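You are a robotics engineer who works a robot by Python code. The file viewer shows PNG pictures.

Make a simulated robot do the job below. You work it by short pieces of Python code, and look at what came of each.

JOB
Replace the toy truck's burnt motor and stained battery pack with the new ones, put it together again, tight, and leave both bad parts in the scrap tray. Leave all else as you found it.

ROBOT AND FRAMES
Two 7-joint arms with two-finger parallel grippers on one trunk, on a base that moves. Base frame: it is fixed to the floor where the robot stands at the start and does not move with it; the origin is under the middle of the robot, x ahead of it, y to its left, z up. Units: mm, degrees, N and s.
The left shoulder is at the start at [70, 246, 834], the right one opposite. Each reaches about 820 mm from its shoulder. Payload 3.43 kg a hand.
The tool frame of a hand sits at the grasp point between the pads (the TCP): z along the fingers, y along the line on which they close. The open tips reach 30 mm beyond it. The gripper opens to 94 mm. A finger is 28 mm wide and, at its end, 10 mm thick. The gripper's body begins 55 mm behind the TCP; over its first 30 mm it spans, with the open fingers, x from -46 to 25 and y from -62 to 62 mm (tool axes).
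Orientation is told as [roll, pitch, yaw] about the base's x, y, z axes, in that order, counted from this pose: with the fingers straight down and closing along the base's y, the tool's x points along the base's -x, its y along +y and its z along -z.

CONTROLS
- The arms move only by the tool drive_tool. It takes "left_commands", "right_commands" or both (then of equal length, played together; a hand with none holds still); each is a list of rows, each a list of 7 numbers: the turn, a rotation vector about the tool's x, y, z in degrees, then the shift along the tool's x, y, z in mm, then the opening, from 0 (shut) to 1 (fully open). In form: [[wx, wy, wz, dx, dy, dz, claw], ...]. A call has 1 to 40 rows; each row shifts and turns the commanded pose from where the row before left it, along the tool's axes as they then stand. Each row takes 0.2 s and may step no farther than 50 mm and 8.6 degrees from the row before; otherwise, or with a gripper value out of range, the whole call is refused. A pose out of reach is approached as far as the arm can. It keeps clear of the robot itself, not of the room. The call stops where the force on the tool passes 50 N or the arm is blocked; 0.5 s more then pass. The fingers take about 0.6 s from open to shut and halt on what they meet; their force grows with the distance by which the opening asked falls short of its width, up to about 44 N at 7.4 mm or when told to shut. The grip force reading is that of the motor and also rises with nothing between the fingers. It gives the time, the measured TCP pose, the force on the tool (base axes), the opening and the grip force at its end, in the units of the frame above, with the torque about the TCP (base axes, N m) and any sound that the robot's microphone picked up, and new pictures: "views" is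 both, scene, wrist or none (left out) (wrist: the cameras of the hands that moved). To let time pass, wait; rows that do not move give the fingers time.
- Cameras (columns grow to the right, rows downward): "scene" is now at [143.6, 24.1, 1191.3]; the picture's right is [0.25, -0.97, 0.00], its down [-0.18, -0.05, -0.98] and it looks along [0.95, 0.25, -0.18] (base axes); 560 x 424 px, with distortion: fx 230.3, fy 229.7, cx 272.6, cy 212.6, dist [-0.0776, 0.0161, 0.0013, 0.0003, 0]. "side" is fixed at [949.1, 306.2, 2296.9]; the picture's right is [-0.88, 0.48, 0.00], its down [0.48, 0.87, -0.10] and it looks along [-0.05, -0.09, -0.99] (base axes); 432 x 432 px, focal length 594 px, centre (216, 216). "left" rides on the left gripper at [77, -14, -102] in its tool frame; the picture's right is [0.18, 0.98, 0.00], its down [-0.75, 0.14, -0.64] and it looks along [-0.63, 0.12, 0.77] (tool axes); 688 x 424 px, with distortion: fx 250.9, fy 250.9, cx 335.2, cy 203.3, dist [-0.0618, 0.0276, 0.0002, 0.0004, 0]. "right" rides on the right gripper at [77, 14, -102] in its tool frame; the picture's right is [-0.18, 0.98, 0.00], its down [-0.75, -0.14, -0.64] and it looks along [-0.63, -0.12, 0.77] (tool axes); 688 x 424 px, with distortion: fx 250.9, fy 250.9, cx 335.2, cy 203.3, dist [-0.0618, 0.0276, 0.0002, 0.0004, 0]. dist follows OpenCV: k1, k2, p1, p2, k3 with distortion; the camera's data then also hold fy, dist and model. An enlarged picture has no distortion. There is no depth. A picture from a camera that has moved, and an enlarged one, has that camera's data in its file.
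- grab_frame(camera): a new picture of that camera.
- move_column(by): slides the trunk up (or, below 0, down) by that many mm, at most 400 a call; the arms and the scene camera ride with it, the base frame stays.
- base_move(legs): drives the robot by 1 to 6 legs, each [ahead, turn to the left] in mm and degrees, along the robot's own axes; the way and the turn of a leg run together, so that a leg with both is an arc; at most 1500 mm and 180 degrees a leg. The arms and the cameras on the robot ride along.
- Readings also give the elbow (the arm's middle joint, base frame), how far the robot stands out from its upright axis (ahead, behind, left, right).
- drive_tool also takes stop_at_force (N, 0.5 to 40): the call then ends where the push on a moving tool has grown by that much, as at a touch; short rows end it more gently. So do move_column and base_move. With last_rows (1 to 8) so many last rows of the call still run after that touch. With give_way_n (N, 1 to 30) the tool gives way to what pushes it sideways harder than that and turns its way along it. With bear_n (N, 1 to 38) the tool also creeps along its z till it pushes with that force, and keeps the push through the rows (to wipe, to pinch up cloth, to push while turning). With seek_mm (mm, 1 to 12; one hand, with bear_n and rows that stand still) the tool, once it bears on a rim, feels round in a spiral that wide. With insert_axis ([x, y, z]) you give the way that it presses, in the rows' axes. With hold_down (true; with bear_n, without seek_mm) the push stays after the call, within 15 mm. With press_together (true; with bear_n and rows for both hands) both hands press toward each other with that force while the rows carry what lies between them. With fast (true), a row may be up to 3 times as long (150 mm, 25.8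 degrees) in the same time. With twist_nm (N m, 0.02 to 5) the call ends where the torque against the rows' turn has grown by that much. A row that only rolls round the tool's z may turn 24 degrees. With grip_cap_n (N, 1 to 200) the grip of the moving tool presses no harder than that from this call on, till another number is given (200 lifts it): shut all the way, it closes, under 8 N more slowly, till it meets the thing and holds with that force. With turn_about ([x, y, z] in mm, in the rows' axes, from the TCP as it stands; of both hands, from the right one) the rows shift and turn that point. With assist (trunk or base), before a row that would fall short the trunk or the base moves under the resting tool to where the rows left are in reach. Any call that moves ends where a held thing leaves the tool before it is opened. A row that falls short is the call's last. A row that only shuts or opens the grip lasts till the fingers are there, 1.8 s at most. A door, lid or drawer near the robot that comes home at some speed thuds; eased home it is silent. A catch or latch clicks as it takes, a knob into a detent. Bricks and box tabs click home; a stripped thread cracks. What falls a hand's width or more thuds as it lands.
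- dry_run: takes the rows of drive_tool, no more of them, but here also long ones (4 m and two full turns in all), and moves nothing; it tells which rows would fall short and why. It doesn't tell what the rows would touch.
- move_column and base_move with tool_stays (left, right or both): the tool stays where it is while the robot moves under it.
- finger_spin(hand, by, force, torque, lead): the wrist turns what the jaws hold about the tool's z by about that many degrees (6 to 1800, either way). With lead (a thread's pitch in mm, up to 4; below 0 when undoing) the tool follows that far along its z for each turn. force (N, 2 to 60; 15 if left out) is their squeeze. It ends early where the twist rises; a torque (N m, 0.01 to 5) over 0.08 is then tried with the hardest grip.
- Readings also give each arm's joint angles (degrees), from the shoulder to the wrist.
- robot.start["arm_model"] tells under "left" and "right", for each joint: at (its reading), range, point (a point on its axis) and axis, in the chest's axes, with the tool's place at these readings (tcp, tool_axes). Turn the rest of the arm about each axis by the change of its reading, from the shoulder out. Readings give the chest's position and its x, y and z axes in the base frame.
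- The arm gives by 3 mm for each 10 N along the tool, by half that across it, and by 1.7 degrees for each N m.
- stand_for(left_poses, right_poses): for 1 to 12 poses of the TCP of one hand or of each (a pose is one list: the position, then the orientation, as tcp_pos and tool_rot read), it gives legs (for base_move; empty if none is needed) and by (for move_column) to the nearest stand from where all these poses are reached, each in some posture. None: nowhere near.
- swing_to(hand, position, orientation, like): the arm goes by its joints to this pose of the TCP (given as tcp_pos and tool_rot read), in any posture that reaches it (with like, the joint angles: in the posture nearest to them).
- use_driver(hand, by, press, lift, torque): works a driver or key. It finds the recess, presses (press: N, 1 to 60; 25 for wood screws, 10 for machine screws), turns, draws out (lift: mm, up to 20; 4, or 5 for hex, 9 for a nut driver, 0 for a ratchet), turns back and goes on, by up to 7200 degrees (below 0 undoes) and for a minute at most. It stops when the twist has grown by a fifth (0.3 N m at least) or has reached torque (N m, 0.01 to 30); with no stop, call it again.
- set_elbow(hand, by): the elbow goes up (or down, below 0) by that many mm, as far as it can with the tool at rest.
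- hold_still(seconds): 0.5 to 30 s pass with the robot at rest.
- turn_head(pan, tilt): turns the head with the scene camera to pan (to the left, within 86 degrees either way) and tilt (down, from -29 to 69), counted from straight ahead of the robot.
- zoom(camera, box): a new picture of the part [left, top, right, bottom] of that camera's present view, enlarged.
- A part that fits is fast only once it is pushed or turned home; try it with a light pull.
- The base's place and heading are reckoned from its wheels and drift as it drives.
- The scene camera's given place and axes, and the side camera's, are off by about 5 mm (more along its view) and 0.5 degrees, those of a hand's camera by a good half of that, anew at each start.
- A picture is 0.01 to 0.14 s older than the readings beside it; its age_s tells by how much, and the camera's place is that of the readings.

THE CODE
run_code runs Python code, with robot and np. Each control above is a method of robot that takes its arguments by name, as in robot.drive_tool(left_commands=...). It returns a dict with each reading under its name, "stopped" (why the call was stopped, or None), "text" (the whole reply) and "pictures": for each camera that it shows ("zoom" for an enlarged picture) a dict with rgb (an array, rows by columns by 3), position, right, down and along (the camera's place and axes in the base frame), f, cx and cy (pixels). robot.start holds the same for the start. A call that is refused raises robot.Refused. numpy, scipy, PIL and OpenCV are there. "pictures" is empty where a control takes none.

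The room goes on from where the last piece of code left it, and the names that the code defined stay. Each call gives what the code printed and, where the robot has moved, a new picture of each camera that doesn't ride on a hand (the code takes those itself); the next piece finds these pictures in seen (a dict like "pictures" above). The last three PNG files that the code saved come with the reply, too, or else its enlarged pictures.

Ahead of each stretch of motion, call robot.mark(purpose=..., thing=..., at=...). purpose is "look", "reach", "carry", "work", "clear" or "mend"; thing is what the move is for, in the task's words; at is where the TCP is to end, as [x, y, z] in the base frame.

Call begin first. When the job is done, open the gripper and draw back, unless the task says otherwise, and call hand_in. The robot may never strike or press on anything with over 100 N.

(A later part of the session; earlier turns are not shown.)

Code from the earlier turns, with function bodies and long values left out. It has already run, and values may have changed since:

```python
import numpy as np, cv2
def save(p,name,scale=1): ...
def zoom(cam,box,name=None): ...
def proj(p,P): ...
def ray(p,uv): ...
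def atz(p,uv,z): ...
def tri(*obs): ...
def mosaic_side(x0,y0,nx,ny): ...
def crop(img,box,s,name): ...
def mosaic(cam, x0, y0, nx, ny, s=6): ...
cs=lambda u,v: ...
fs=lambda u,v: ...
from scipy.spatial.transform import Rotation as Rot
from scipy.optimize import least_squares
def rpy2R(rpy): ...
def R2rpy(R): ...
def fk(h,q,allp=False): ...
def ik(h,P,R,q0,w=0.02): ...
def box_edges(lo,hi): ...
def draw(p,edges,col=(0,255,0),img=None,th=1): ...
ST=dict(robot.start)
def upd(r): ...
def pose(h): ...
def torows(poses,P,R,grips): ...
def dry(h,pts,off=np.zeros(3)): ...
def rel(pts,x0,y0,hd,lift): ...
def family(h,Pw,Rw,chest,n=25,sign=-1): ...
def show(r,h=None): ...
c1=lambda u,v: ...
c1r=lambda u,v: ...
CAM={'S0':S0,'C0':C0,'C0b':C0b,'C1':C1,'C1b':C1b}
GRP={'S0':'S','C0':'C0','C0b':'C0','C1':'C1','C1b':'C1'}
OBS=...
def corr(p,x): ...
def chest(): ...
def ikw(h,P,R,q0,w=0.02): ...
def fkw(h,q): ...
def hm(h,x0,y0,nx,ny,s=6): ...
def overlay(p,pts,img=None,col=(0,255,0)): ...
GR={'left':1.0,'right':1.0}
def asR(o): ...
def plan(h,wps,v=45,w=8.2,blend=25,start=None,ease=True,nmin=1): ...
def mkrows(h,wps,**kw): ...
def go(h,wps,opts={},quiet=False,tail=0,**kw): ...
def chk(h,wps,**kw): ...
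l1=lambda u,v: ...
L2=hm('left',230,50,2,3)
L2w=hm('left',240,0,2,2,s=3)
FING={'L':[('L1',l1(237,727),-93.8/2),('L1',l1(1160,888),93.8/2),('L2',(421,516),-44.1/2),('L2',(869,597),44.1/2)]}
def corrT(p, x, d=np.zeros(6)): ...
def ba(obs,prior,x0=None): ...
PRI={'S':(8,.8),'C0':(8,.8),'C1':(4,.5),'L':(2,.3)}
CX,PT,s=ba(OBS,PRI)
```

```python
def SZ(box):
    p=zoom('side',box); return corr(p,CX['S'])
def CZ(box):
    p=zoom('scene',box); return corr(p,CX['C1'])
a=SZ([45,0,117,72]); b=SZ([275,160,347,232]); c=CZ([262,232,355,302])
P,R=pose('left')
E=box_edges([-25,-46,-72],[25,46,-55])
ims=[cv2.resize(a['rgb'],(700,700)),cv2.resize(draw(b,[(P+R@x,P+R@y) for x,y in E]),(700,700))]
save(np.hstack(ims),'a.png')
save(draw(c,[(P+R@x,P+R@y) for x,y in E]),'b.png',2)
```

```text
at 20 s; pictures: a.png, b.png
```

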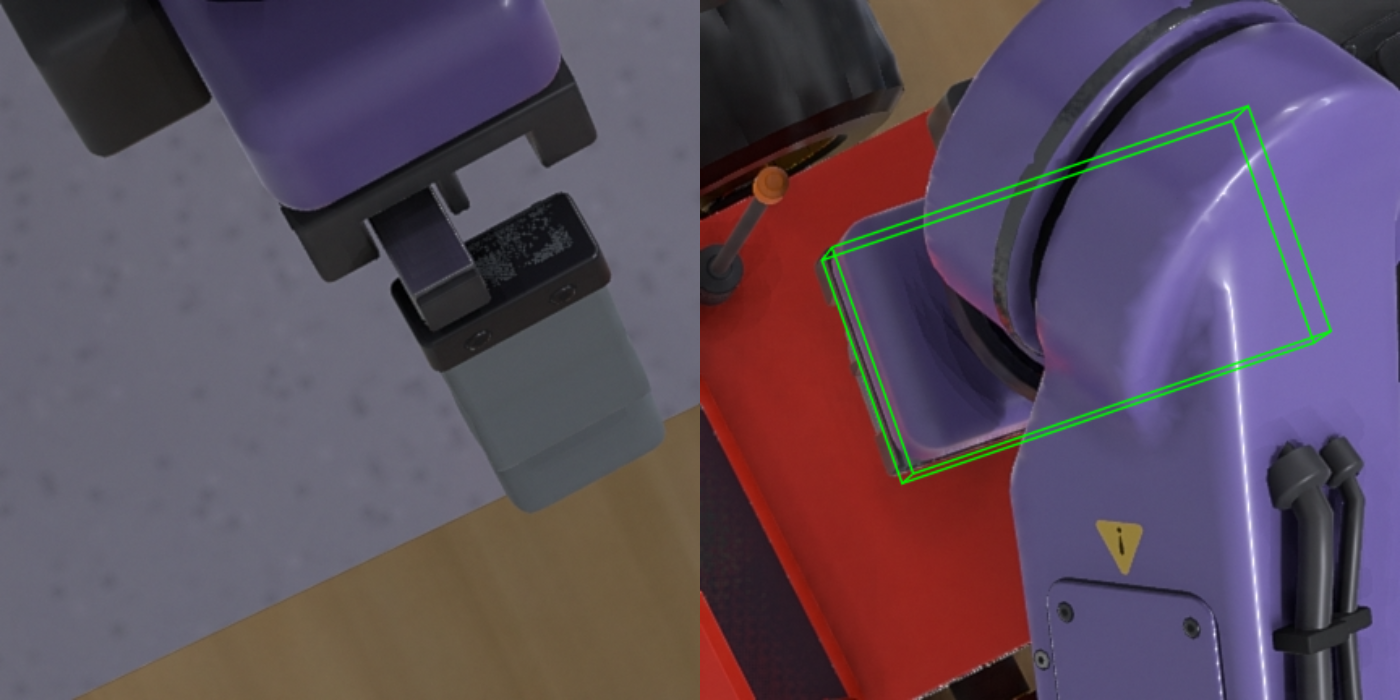

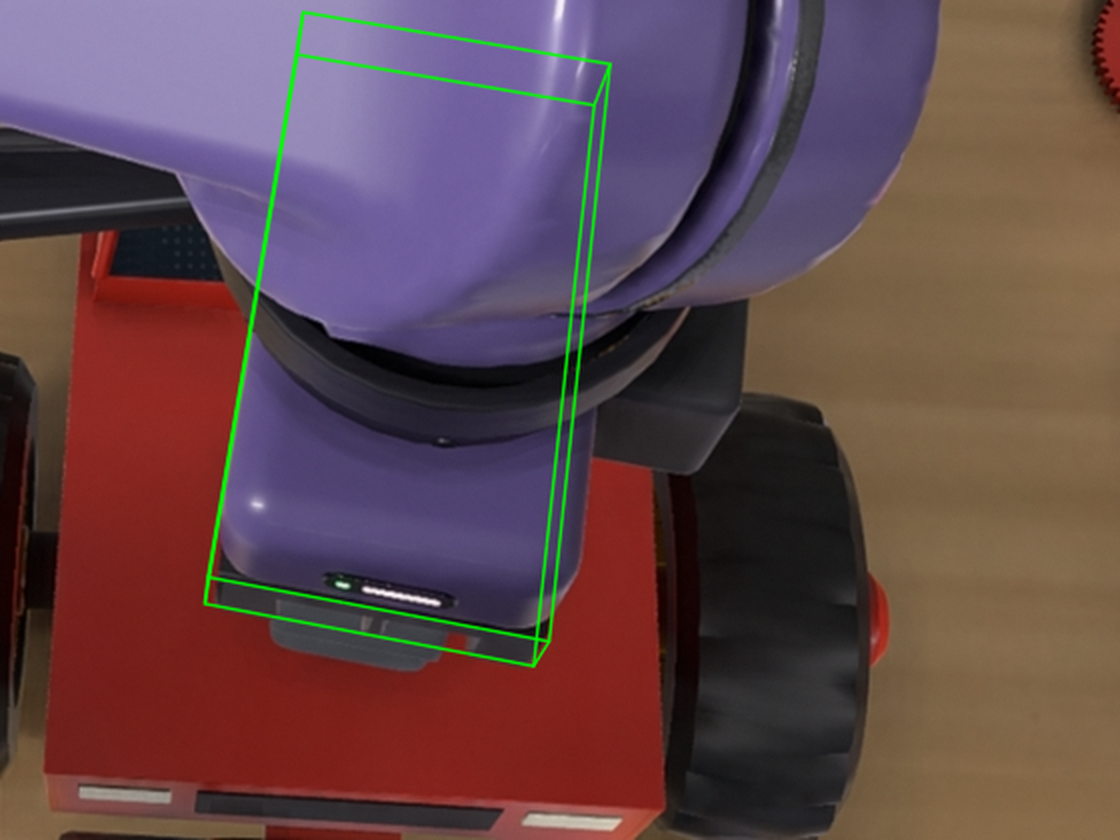

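```python
def HZ(h,box):
    p=zoom(h,box); p['tcp'],p['R']=pose(h); p['hand']=h
    return corrT(p,CX['L' if h=='left' else 'Rr'])
def HM(h,x0,y0,nx,ny,s=6):
    return corrT(hm(h,x0,y0,nx,ny,s),CX['L' if h=='left' else 'Rr'])
def around(cam,P,s=6):
    # enlarged, calibrated picture centred on a point
    base=robot.grab_frame(camera=cam)['pictures'][cam]; Hh,Ww=base['rgb'].shape[:2]
    u=proj(base,P)[0]; w,h=Ww/s,Hh/s
    x=float(np.clip(u[0]-w/2,0,Ww-w-.01)); y=float(np.clip(u[1]-h/2,0,Hh-h-.01)); box=[x,y,x+w,y+h]
    return SZ(box) if cam=='side' else CZ(box) if cam=='scene' else HZ(cam,box)
def circ(c,r,n=24):
    a=np.linspace(0,2*np.pi,n+1); p=np.array(c)+r*np.stack([np.cos(a),np.sin(a),0*a],1); return list(zip(p[:-1],p[1:]))
r=go('left',[([694.7,236.6,1000],-100,40),([694.7,236.6,971.5],-100,36)],opts=dict(stop_at_force=6))
L3=around('left',PT['nutF'],4)
save(draw(L3,circ(PT['nutF'],13)+circ(PT['nutF'],3.2)+circ(PT['nutF']-[0,0,12],13)),'a.png',2)
```

```text
stopped=None; time=22.6; Ltcp_pos=[695.9, 236.0, 972.2]; Ltool_rot=[0.1, 0.0, -99.8]; Lforce=[-0.1, -0.4, 1.0]; Ltorque=[-0.01, 0.0, -0.01]; Lgripper_width=35.9; Lgripper_force=0.1; Ljoint angles=[61.4, 9.6, 97.7, 121.9, -62.9, -135.2, 57.4]
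  extra {"left joints allow a turn about the tool's z of": [240.0, -130.0]}
at 23 s; pictures: scene, side, a.png
```

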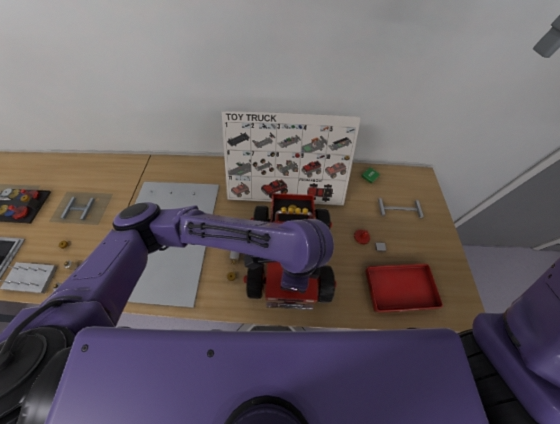

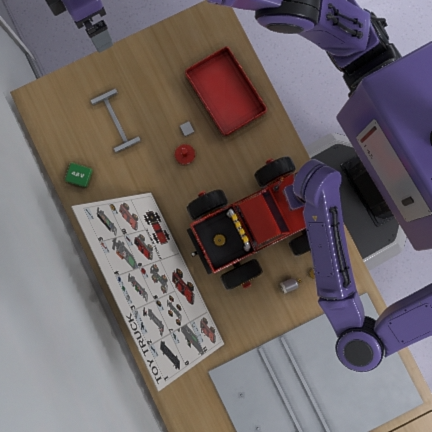

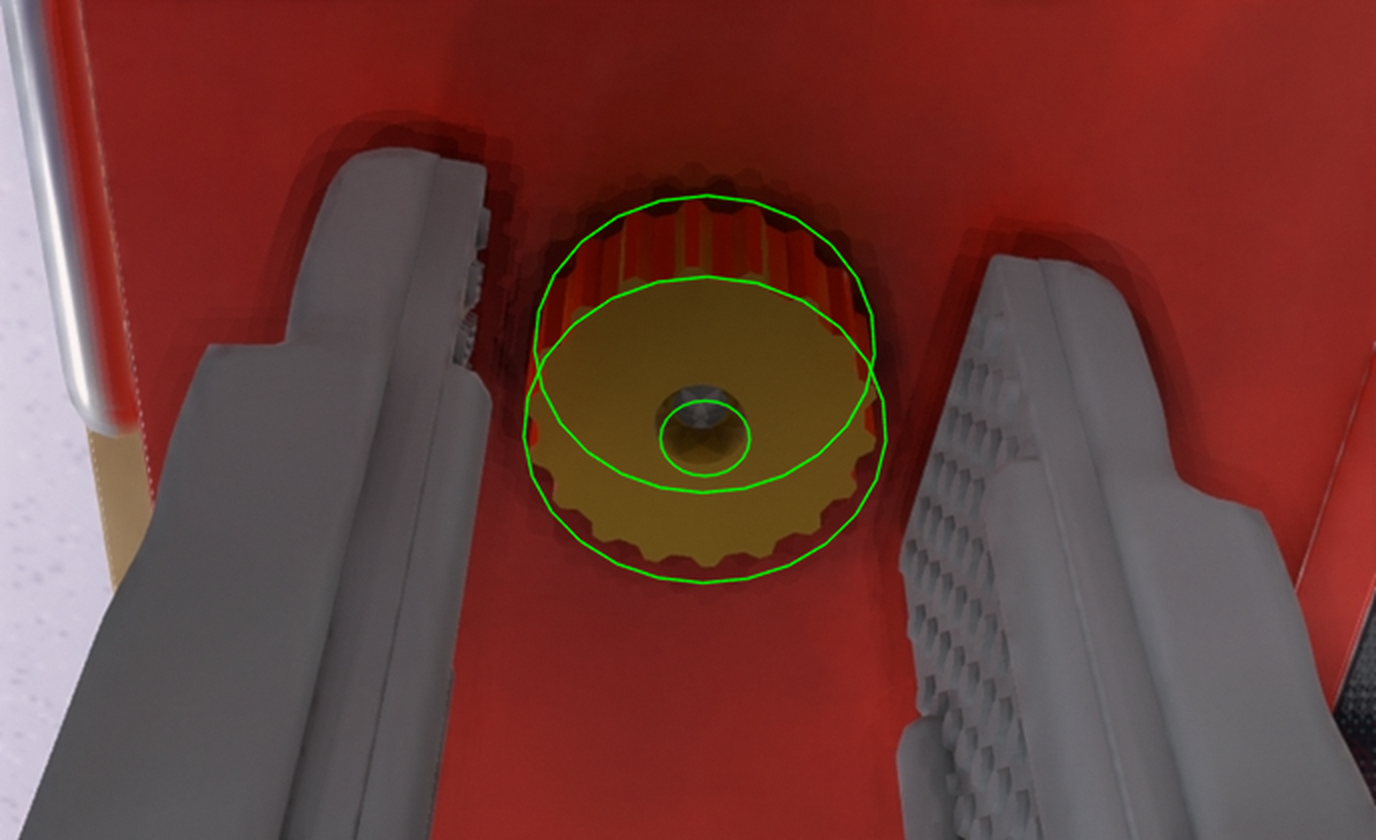

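```python
def uncorr(p):
    # raw camera data of a calibrated hand picture
    x=CX['L' if p['hand']=='left' else 'Rr']; q=dict(p); R=p['R']
    Rc=Rot.from_rotvec(np.radians(R@x[3:6])).as_matrix()
    q['position']=p['position']-R@x[:3]
    for k in['right','down','along']: q[k]=Rc.T@p[k]
    return q
def addcam(n,p): CAM[n]=uncorr(p); GRP[n]='L' if p['hand']=='left' else 'Rr'
h2=lambda u,v,s=2:((u+.5)/s-.5,(v+.5)/s-.5)
addcam('L3',L3); OBS['nutF']['L3']=h2(700.5,423.5)
CX,PT,s=ba(OBS,PRI); print(CX)
for k in ['nutF','nutR','hoodFL','hoodFR','floorRL','floorRR','lamp1','lamp4','ant','spare','matFR']: print(k,PT[k])
p=corrT(CAM['L3'],CX['L']); print(proj(p,PT['nutF'])*2+.5, atz(p,h2(700.5,423.5),PT['nutF'][2]))
```

```text
finger [13.6  0.6 29.2] rms 0.9
{'S': array([ 7.7, -5.3, -6.4, -0.1,  0.1, -0.5]), 'C0': array([-1.6, -4.9,  3.7,  0.1, -0. , -0.5]), 'C1': array([ 3.5, -3.7,  5.9, -0.1,  0.1,  0. ]), 'L': array([ 0.3, -1.1,  2. , -0.1, -0.1,  0. ])}
nutF [694.7 236.8 950.8]
nutR [904.2 226.1 925.9]
hoodFL [653.2 300.4 937. ]
hoodFR [647.2 177.6 936.4]
floorRL [947.6 281.4 911.5]
floorRR [942.3 165.7 911.8]
lamp1 [854.1 201.6 996.1]
lamp4 [856.9 255.6 996. ]
ant [ 734.1  186.5 1075.1]
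spare [733.9 407.9 813.9]
matFR [644.6 510.  804.9]
[[702.9 430.4]] [694.5 237.3 950.8]
at 23 s; pictures: none, as the robot has not moved
```

```python
r=go('left',[([694.6,237.1,970.2],-100,32)],nmin=2)
robot.mark(purpose='work',thing='front body nut',at=[694.6,237.1,975])
r=robot.finger_spin(hand='left',by=-90,force=25,torque=0.8,lead=-2); upd(r); print(r['text'])
p=around('left',PT['nutF'],4)
save(draw(p,circ([694.6,237.1,950.3],12.5)),'a.png',1.5)
```

```text
stopped=None; time=23.5; Ltcp_pos=[694.7, 238.1, 969.7]; Ltool_rot=[0.0, 0.0, -99.8]; Lforce=[-0.3, -0.3, 0.4]; Ltorque=[0.0, 0.0, 0.04]; Lgripper_width=31.5; Lgripper_force=0.1; Ljoint angles=[61.1, 9.8, 97.4, 122.2, -63.5, -135.0, 57.3]
  extra {"left joints allow a turn about the tool's z of": [240.0, -130.0]}
time: 30.7
left_tcp_pos: [694.7, 237.5, 968.3]
left_tool_rot: [0.2, 0.0, -10.0]
left_force: [0.6, 0.4, -1.5]
left_mean force: [-1.21, -0.27, -1.03]
left_torque: [0.0, -0.01, 0.0]
left_gripper_width: 37.6
left_gripper_force: 0.1
left_joint angles: [121.4, -1.0, 64.1, 122.0, -55.7, -62.3, 116.3]
left_elbow: [761.9, 503.6, 1352.7]
right_tcp_pos: [930.0, -171.8, 1381.9]
right_tool_rot: [0.0, 0.1, 0.3]
right_force: [-0.2, -0.1, -0.4]
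right_mean force: [0.04, 0.15, -0.17]
right_torque: [-0.02, 0.0, 0.01]
right_gripper_width: 93.8
right_gripper_force: 0.0
right_joint angles: [152.7, 6.2, -37.1, 49.1, 60.7, -132.6, 15.8]
right_elbow: [660.5, -7.3, 1458.0]
trunk travel left (down, up): [-795.0, 45.0]
robot x, y, heading: [436.4, 288.5, 0.4]
stands out: [541.0, 272.0, 310.0, 524.0]
chest position: [437.4, 287.9, 1215.2]
chest axes: [[1.0, 0.0052, -0.0002], [-0.0052, 1.0, 0.0], [0.0002, 0.0, 1.0]]
head pan, tilt: [0.0, 60.0]
fingers rolled: -90.0
strokes: 2
at 31 s; pictures: scene, side, a.png
```

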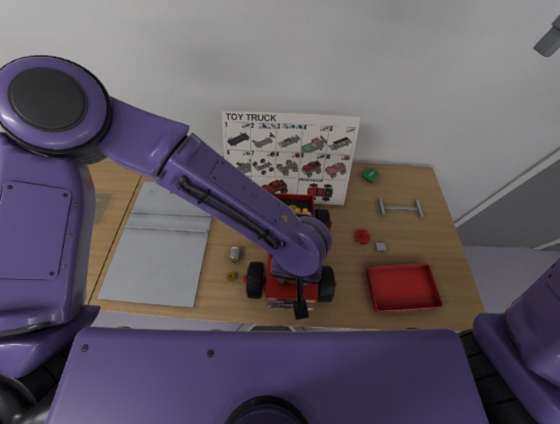

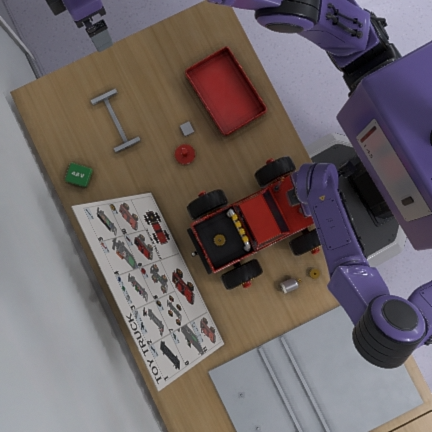

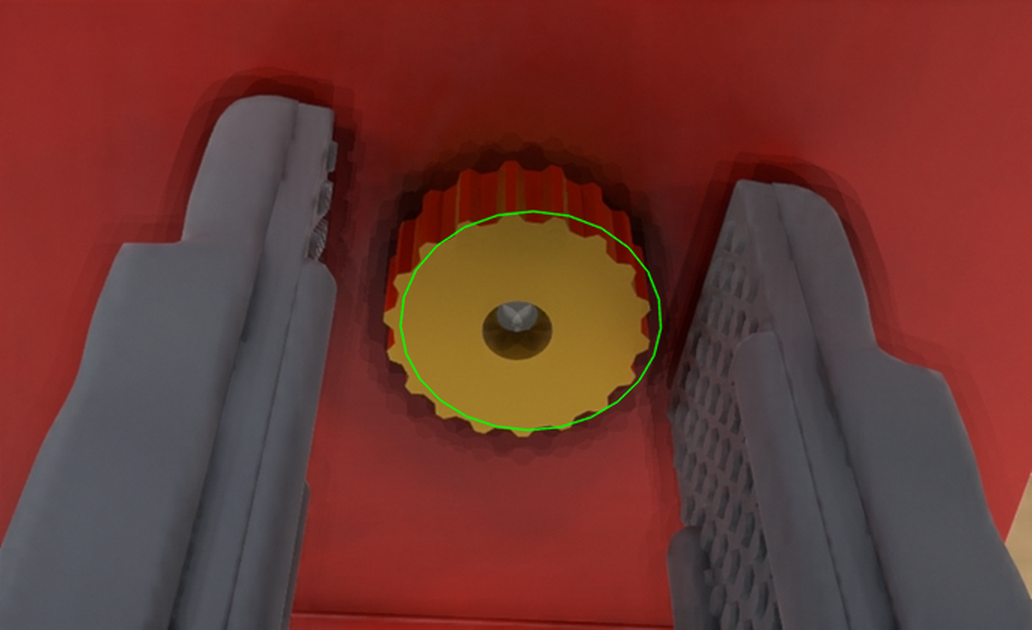

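```python
def yaw(h): return ST[h+'_tool_rot'][2]
def rollrows(deg,g,dz=0):
    # deg: about the tool's z (positive = clockwise from above)
    n=int(np.ceil(abs(deg)/23.5)); return [[0,0,deg/n,0,0,dz/n,g]]*n
def drv(h,rows,quiet=False,**opts):
    r=robot.drive_tool(**{h+'_commands':[[float(x) for x in a] for a in rows]},**opts); GR[h]=rows[-1][6]
    return upd(r) if quiet else show(r,h)
print(atz(p,h2(517,330,1.5),950.8))
s1=around('side',PT['nutR']); save(overlay(s1,PT),'b.png',1.5)
r=drv('left',rollrows(175,37/94))
p=around('left',PT['nutF'],4); L4=p
r=robot.finger_spin(hand='left',by=-180,force=20,lead=-2); show(r,'left')
p=around('left',PT['nutF'],4); L5=p
save(np.vstack([draw(q,circ([694.6,237.1,950.3],12.5)) for q in (L4,L5)]),'a.png',1.5)
```

```text
[694.7 235.8 950.8]
stopped=None; time=32.8; Ltcp_pos=[696.0, 237.8, 969.9]; Ltool_rot=[0.0, -0.1, 174.7]; Lforce=[-0.2, -0.3, -0.8]; Ltorque=[0.03, -0.01, 0.0]; Lgripper_width=37.6; Lgripper_force=0.2; Ljoint angles=[91.1, 9.1, 79.4, 122.1, -65.3, -96.8, -42.9]
  extra {"left joints allow a turn about the tool's z of": [140.0, -250.0]}
stopped=None; time=43.3; Ltcp_pos=[694.6, 237.7, 970.4]; Ltool_rot=[0.0, -0.2, -5.0]; Lforce=[-0.1, -0.2, 0.2]; Ltorque=[-0.03, 0.02, 0.0]; Lgripper_width=38.0; Lgripper_force=0.1; Ljoint angles=[133.6, -8.0, 58.9, 122.0, -47.0, -48.3, 110.7]
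  extra {'left_mean force': [0.17, -0.39, 0.03], 'right_mean force': [0.04, 0.04, 0.01], 'fingers rolled': -180.0, 'strokes': 2}
at 43 s; pictures: scene, side, b.png, a.png
```

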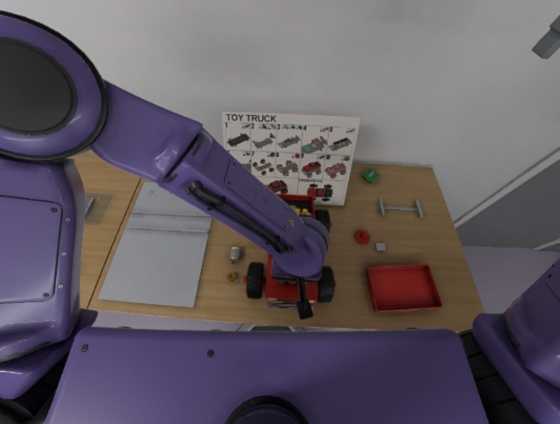

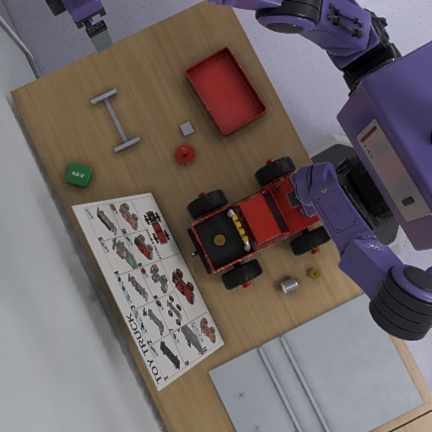

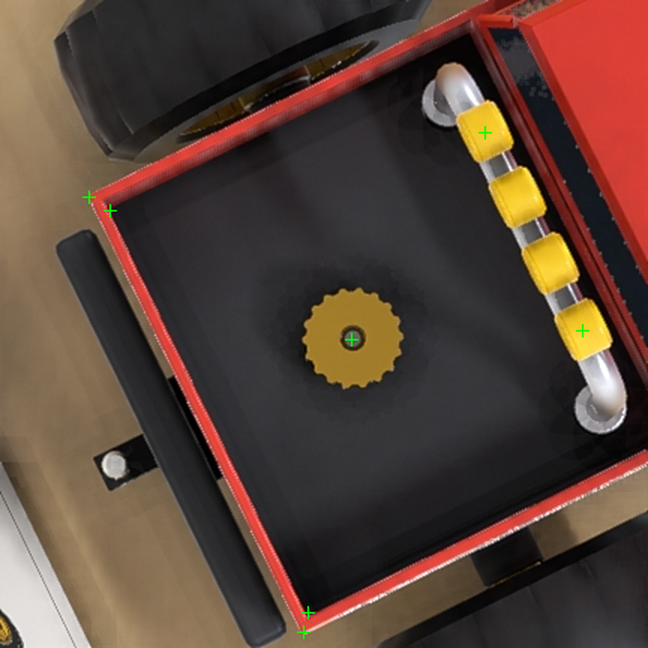

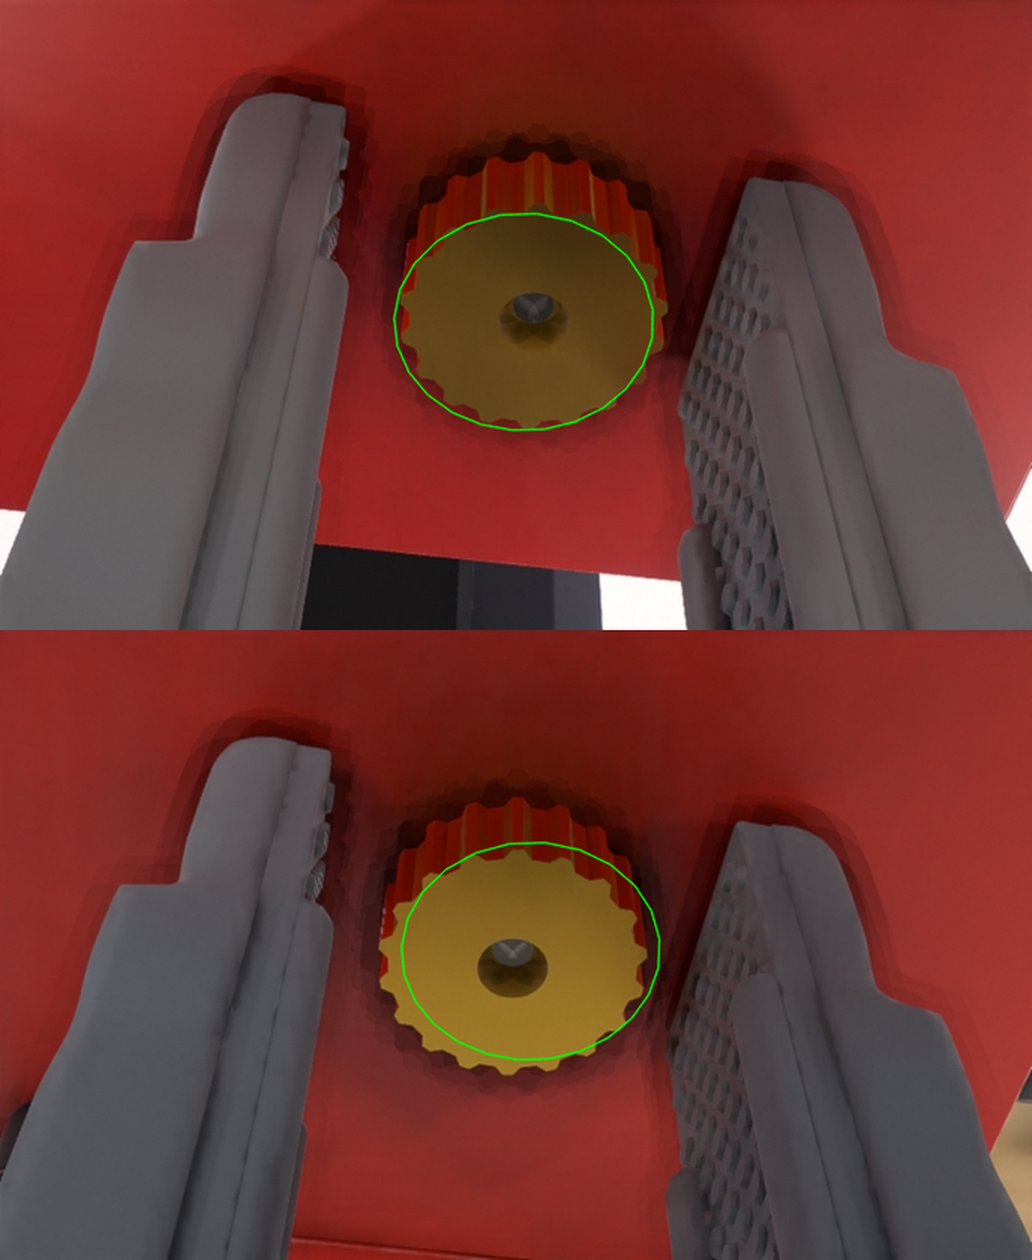

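```python
def nutview(p,z):
    """centre of the nut's top face and depth of the stud tip, from a close hand picture"""
    return None
a=atz(L4,h2(533,321,1.5),951.2); b=atz(L5,h2(512,968-630,1.5),951.7); print(a,b)
NF=np.array([(a[0]+b[0])/2,(a[1]+b[1])/2])
def backrows(h,deg,g,target):
    # roll back with open fingers, ending at the target position
    P,R=pose(h); n=int(np.ceil(abs(deg)/23.5)); rows=[]
    d=(np.array(target)-P)/n
    for i in range(n):
        rows.append([0,0,deg/n]+list(R.T@d)+[g]); R=R@Rot.from_euler('z',deg/n,degrees=True).as_matrix()
    return rows
turned=270; zg=970.4
def undo_cycle(h,c,z,stroke=180,back=None,pitch=1.1,pull=1.0,opened=False):
    rows=[] if opened else [[0,0,0,0,0,0,33/94]]
    rows+=backrows(h,stroke if back is None else back,33/94,[c[0],c[1],z])
    rows+=[[0,0,0,0,0,0,21/94]]+rollrows(-stroke,21/94,-(pitch*stroke/360+pull))+[[0,0,0,0,0,0,21/94]]*3
    r=drv(h,rows,quiet=True)
    print(r['stopped'],r['time'],r[h+'_tcp_pos'],r[h+'_tool_rot'],'F',r.get(h+'_mean force'),r[h+'_torque'],r[h+'_gripper_width'],r[h+'_gripper_force'],r[h+'_joint angles'],r.get('sound'))
    return r
r=undo_cycle('left',NF,zg,back=193,opened=True); turned+=180
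print(r['text'][-400:])
p=around('left',PT['nutF'],4); save(p,'a.png',1.5)
```

```text
[696.  236.3 951.2] [695.1 235.4 951.7]
None 48.2 [696.4, 236.1, 971.3] [0.2, -0.1, -17.8] F [-2.47, 1.83, -3.42] [-0.04, 0.14, 0.03] 23.9 17.0 [130.3, -6.2, 60.2, 121.8, -49.6, -52.2, 101.2] None
.9, 60.3, -131.7, 15.0]
right_elbow: [659.8, -6.1, 1460.2]
left joints allow a turn about the tool's z of: [320.0, -60.0]
trunk travel left (down, up): [-797.0, 43.0]
robot x, y, heading: [436.4, 288.5, 0.4]
stands out: [541.0, 272.0, 309.0, 524.0]
chest position: [437.0, 287.2, 1217.1]
chest axes: [[1.0, 0.0051, -0.0001], [-0.0051, 1.0, -0.0001], [0.0001, 0.0001, 1.0]]
head pan, tilt: [0.0, 60.0]
at 48 s; pictures: scene, side, a.png
```

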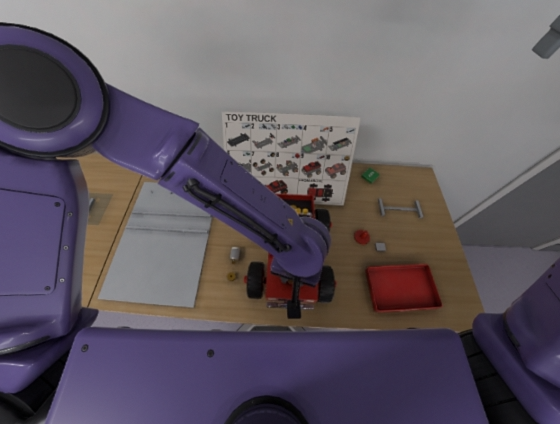

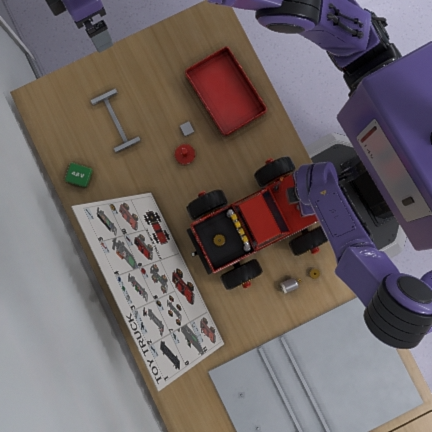

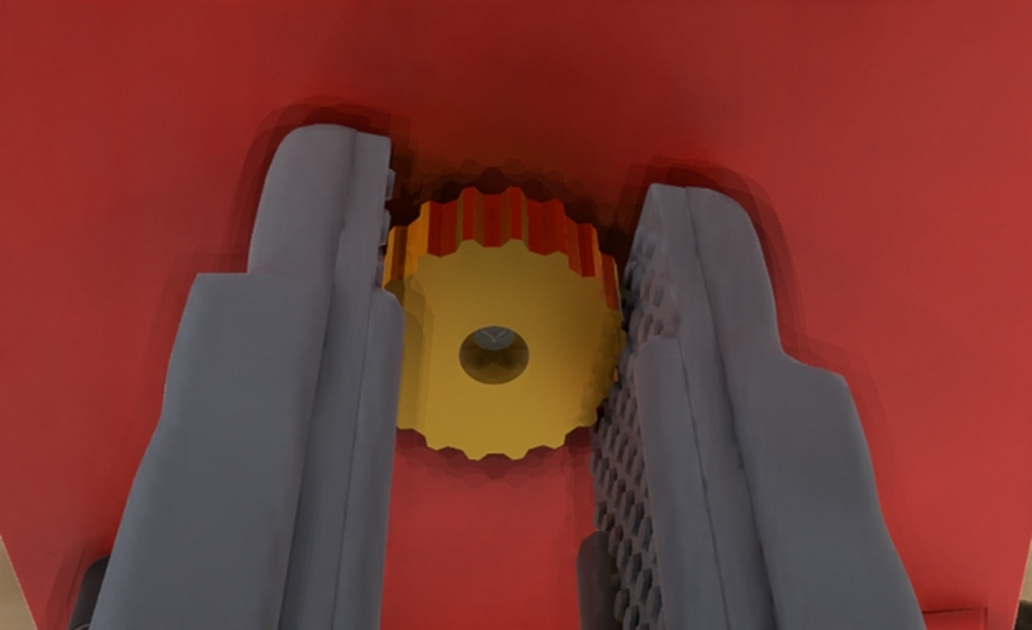

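```python
NF=np.array([695.3,236.1])
ims=[]
for i in range(4):
    zg=970.2+ (turned-270)/360*1.1
    r=undo_cycle('left',NF,zg,back=180,pitch=1.25); turned+=180
    p=around('left',[NF[0],NF[1],zg-18],6); ims.append(p['rgb'])
    if r['stopped'] or r['left_mean force'][2]>-1.5: break
print(turned)
save(np.vstack(ims),'a.png')
```

```text
None 53.8 [694.6, 235.9, 970.7] [0.0, -0.1, -17.9] F [2.11, 0.57, 0.14] [-0.04, -0.02, 0.06] 23.8 17.1 [130.2, -5.6, 60.4, 122.0, -49.9, -52.4, 101.3] None
630
at 54 s; pictures: scene, side, a.png
```

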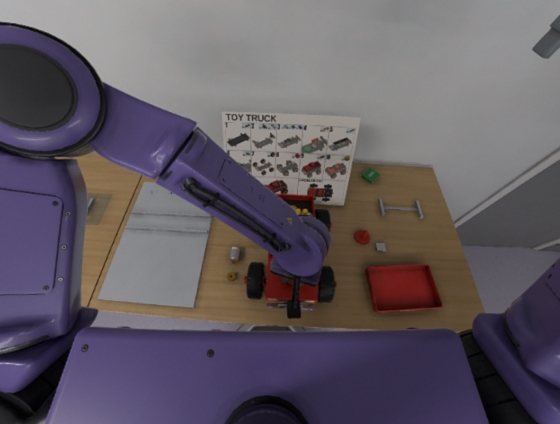

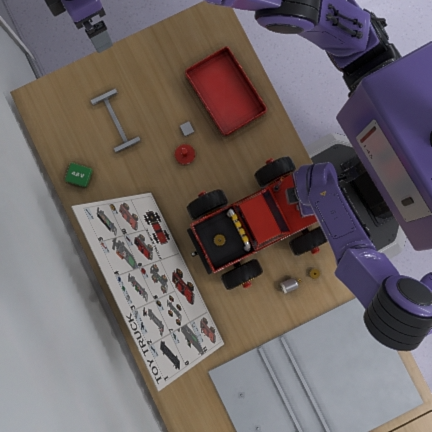

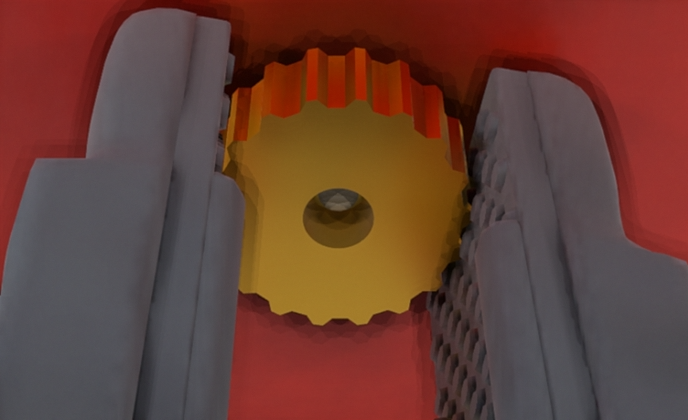

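```python
P,R=pose('left'); print(P)
r=drv('left',[[0,0,0,0,0,-1.2,21/94]]*3+[[0,0,0,0,0,-4,21/94]]*3,stop_at_force=4)
print(r['text'][:300])
p=around('left',pose('left')[0]-[0,0,25],4); save(p,'a.png',1.5)
```

```text
[694.6 235.9 970.7]
stopped=stopped in row 4 (left hand): the force on the tool changed by as much as was asked; the commanded pose now lies on the row's line, as far along as the tool got; time=55.1; Ltcp_pos=[694.6, 235.6, 970.7]; Ltool_rot=[0.1, -0.1, -18.0]; Lforce=[2.3, 1.1, 1.3]; Ltorque=[0.02, -0.07, 0.0]; Lgripper_width=23.8; Lgripper_force=17.6; Ljoint angles=[130.3, -5.7, 60.4, 121.9, -49.8, -52.3, 101.1]
  extra {"left joints allow a turn about the tool's z of": [320.0, -60.0], 'stopped in row 4 (left hand)': "the force on the tool changed by as much as was asked; the commanded pose now lies on the row's line, as far along as the tool got"}
time: 55.1
left_tcp_pos: [694.6, 235.6, 970.7]
left_tool_rot: [0.1, -0.1, -18.0]
left_force: [2.3, 1.1, 1.3]
left_torque: [0.02, -0.07, 0.0]
left_gripper_width: 23.8
left_gripper_force: 17.6
left_joint angles: [130.3, -5.7, 60.4, 121.9, -49.8, -52.3, 101.1]
left_elbow: [732.3, 481.9, 1389.5]
right_t
at 55 s; pictures: scene, side, a.png
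```

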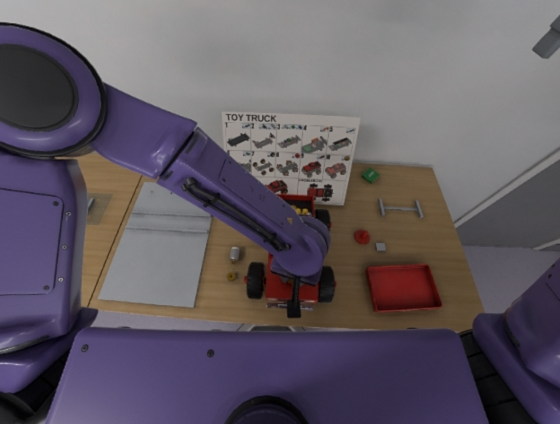

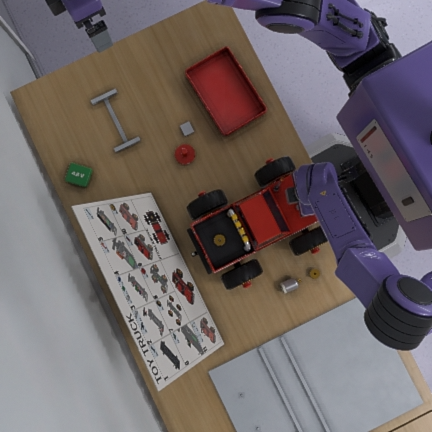

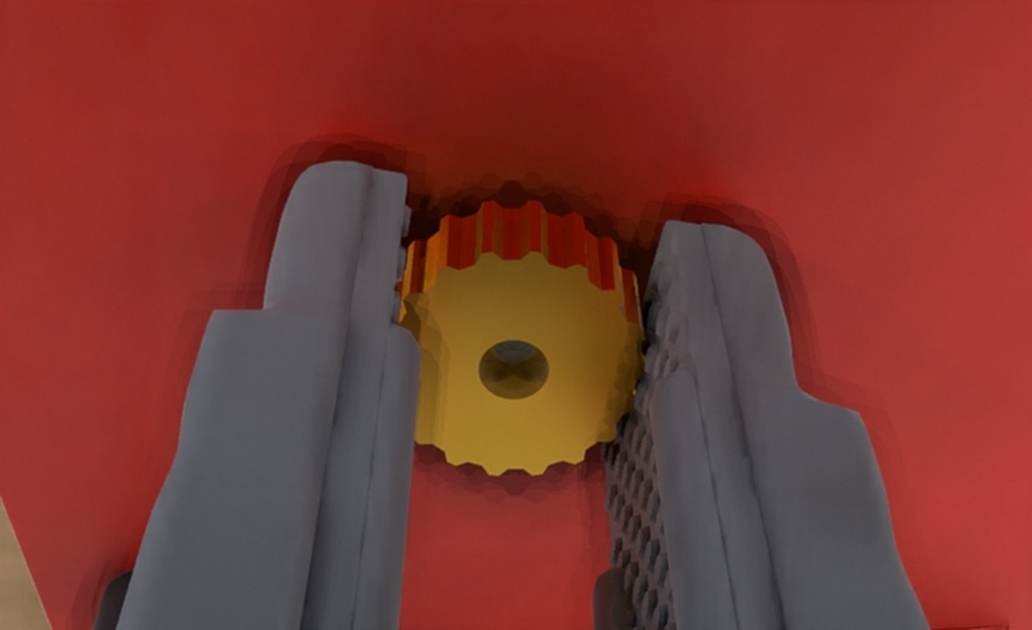

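```python
ims=[]
for i in range(4):
    zg=970.0+ (turned-270)/360*1.4
    r=undo_cycle('left',NF,zg,back=180,pitch=1.5,pull=1.8); turned+=180
    p=around('left',[NF[0],NF[1],zg-18],6); ims.append(p['rgb'])
    if r['stopped'] or r['left_mean force'][2]>-1.2: break
print(turned,zg)
save(np.hstack([a[:,170:520] for a in ims]),'a.png')
```

```text
None 60.9 [695.1, 236.5, 975.9] [0.0, 0.0, -17.6] F [-0.85, 0.22, -0.87] [0.0, 0.09, -0.01] 23.9 16.7 [130.3, -5.2, 60.8, 122.0, -49.1, -53.1, 101.1] None
810 971.4
at 61 s; pictures: scene, side, a.png
```

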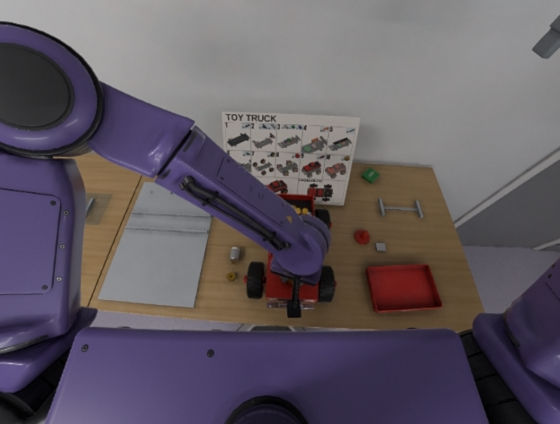

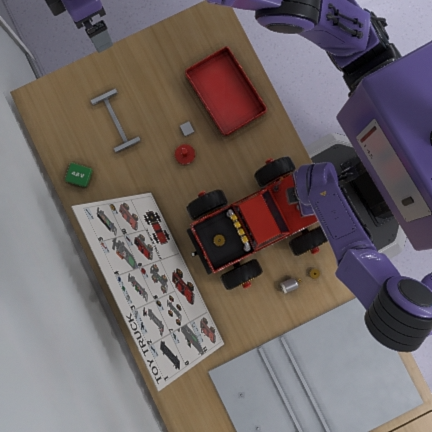

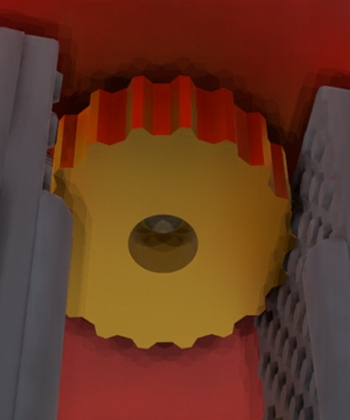

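```python
robot.mark(purpose='carry',thing='front body nut',at=[690,470,837])
r=drv('left',[[0,0,0,0,0,-2,21/94]]*2+[[0,0,0,0,0,-5,21/94]]*3,stop_at_force=4)
p=around('left',pose('left')[0]-[0,0,30],4); save(p,'a.png',1.5)
```

```text
stopped=stopped in row 4 (left hand): the force on the tool changed by as much as was asked; the commanded pose now lies on the row's line, as far along as the tool got; time=62.1; Ltcp_pos=[696.2, 236.4, 976.1]; Ltool_rot=[0.1, 0.0, -17.6]; Lforce=[-0.7, 1.0, -5.2]; Ltorque=[-0.04, -0.01, 0.03]; Lgripper_width=23.9; Lgripper_force=17.3; Ljoint angles=[130.8, -5.2, 60.8, 122.2, -48.8, -52.8, 100.8]
  extra {"left joints allow a turn about the tool's z of": [320.0, -70.0], 'stopped in row 4 (left hand)': "the force on the tool changed by as much as was asked; the commanded pose now lies on the row's line, as far along as the tool got"}
at 62 s; pictures: scene, side, a.png
```

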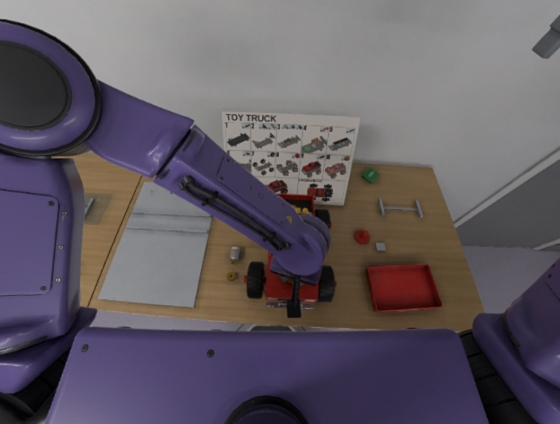

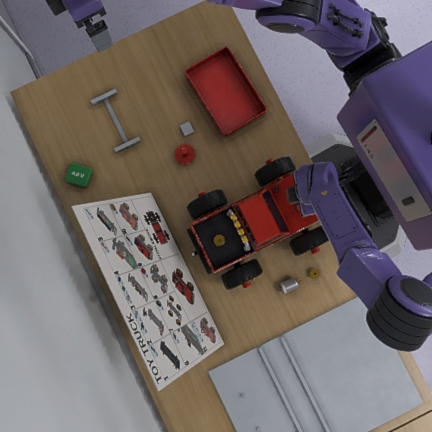

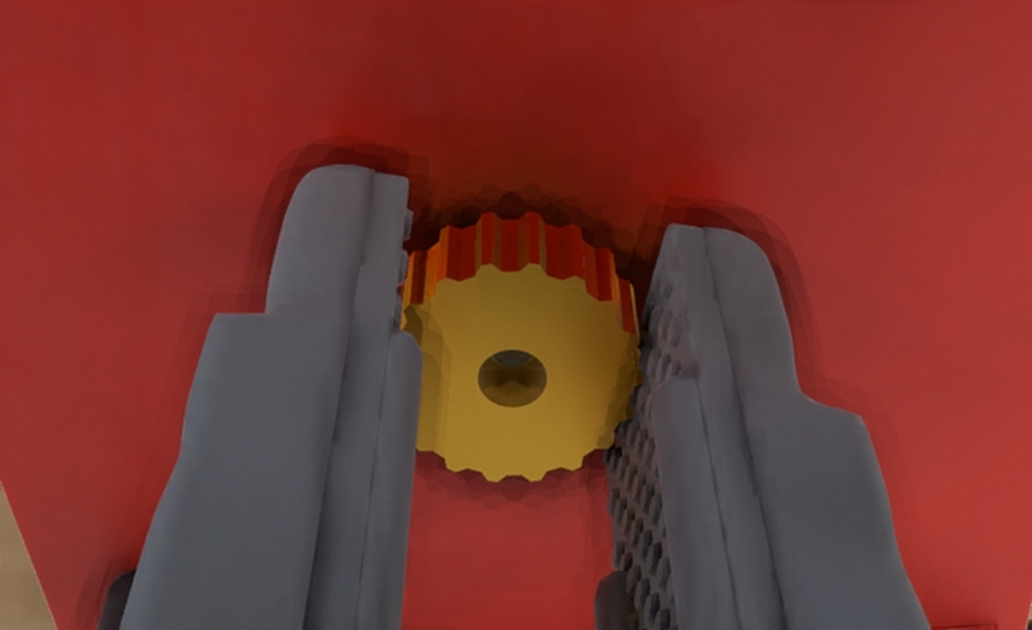

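```python
def undo_cycle(h,c,z,stroke=180,back=None,pitch=1.5,pull=2.0,opened=False):
    rows=[] if opened else [[0,0,0,0,0,0,33/94]]
    rows+=backrows(h,stroke if back is None else back,33/94,[c[0],c[1],z])
    rows+=[[0,0,0,0,0,0,20.5/94]]+rollrows(-stroke,20.5/94,-(pitch*stroke/360))+[[0,0,0,0,0,-pull,20.5/94]]+[[0,0,0,0,0,0,20.5/94]]*3
    r=drv(h,rows,quiet=True)
    print(r['stopped'],r['time'],r[h+'_tcp_pos'],r[h+'_tool_rot'],'F',r.get(h+'_mean force'),r[h+'_force'],r[h+'_gripper_width'],r[h+'_gripper_force'],r.get('sound'))
    return r
robot.mark(purpose='work',thing='front body nut',at=[695.3,236.1,977])
ims=[]
for i in range(4):
    zg=969.0+ (turned-270)/360*1.5
    r=undo_cycle('left',NF,zg,back=180); turned+=180
    p=around('left',[NF[0],NF[1],zg-18],6); ims.append(p['rgb'])
    if r['stopped'] or r['left_mean force'][2]>-1.5: break
print(turned,zg)
save(np.hstack([a[:,170:520] for a in ims]),'a.png')
```

```text
None 68.0 [695.7, 236.4, 972.2] [0.1, 0.0, -17.6] F [3.55, 0.06, -5.32] [3.6, 0.1, -5.5] 23.8 17.4 None
None 74.0 [694.4, 236.9, 977.3] [0.1, 0.1, -17.7] F [2.25, 0.22, -5.14] [2.6, 1.0, -6.3] 23.5 17.2 None
None 80.2 [694.8, 235.8, 975.3] [0.3, 0.0, -17.8] F [0.1, 2.06, -6.34] [-0.1, 2.8, -5.3] 23.9 17.2 None
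None 86.5 [694.1, 236.3, 977.6] [0.0, -0.1, -17.4] F [-2.09, 2.09, -0.74] [-2.3, 2.2, -1.8] 23.8 16.9 None
1530 973.5
at 87 s; pictures: scene, side, a.png
```

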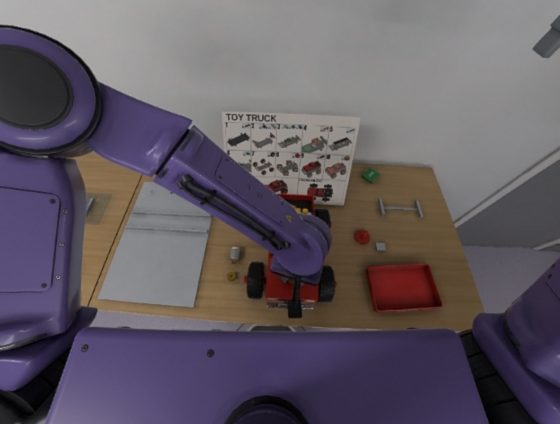

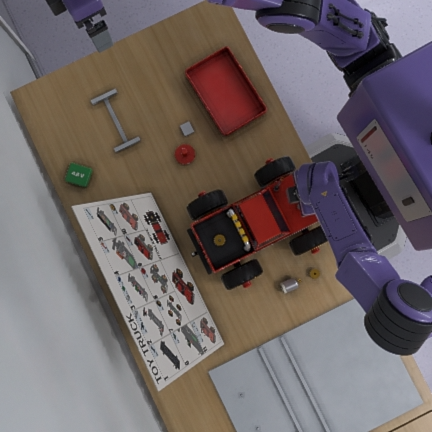

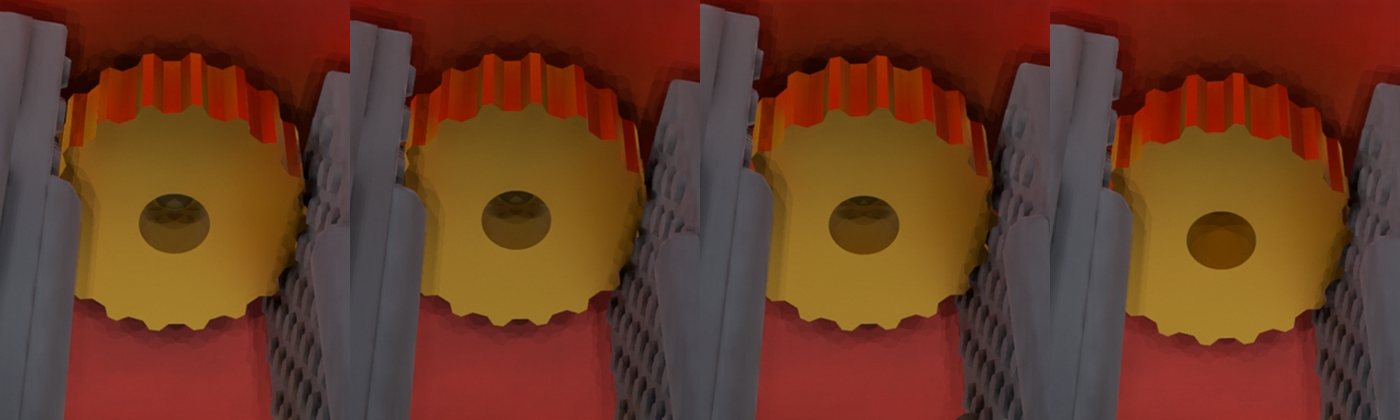

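```python
def onaxis(p,uv):
    # point of a pixel's ray nearest to the tool's axis, in tool axes
    o,d=ray(p,uv); o=p['R'].T@(o-p['tcp']); d=p['R'].T@d
    t=-(o[:2]@d[:2])/(d[:2]@d[:2]); return o+t*d
print(onaxis(p,(341,240)))
robot.mark(purpose='carry',thing='front body nut',at=[770,465,835])
r=drv('left',[[0,0,0,0,0,-2,20.5/94]]*2+[[0,0,0,0,0,-5,20.5/94]]*3,stop_at_force=4)
p=around('left',pose('left')[0]-[0,0,35],4); save(p,'a.png',1.5); L6=p
```

```text
[-0.3 -1.3 17.4]
stopped=None; time=88.7; Ltcp_pos=[695.3, 234.8, 994.6]; Ltool_rot=[-0.1, -0.2, -17.8]; Lforce=[0.5, 0.7, -0.6]; Ltorque=[-0.01, 0.01, 0.03]; Lgripper_width=23.8; Lgripper_force=16.5; Ljoint angles=[131.0, -2.5, 63.6, 122.5, -46.7, -57.0, 101.4]
  extra {"left joints allow a turn about the tool's z of": [330.0, -100.0]}
at 89 s; pictures: scene, side, a.png
```

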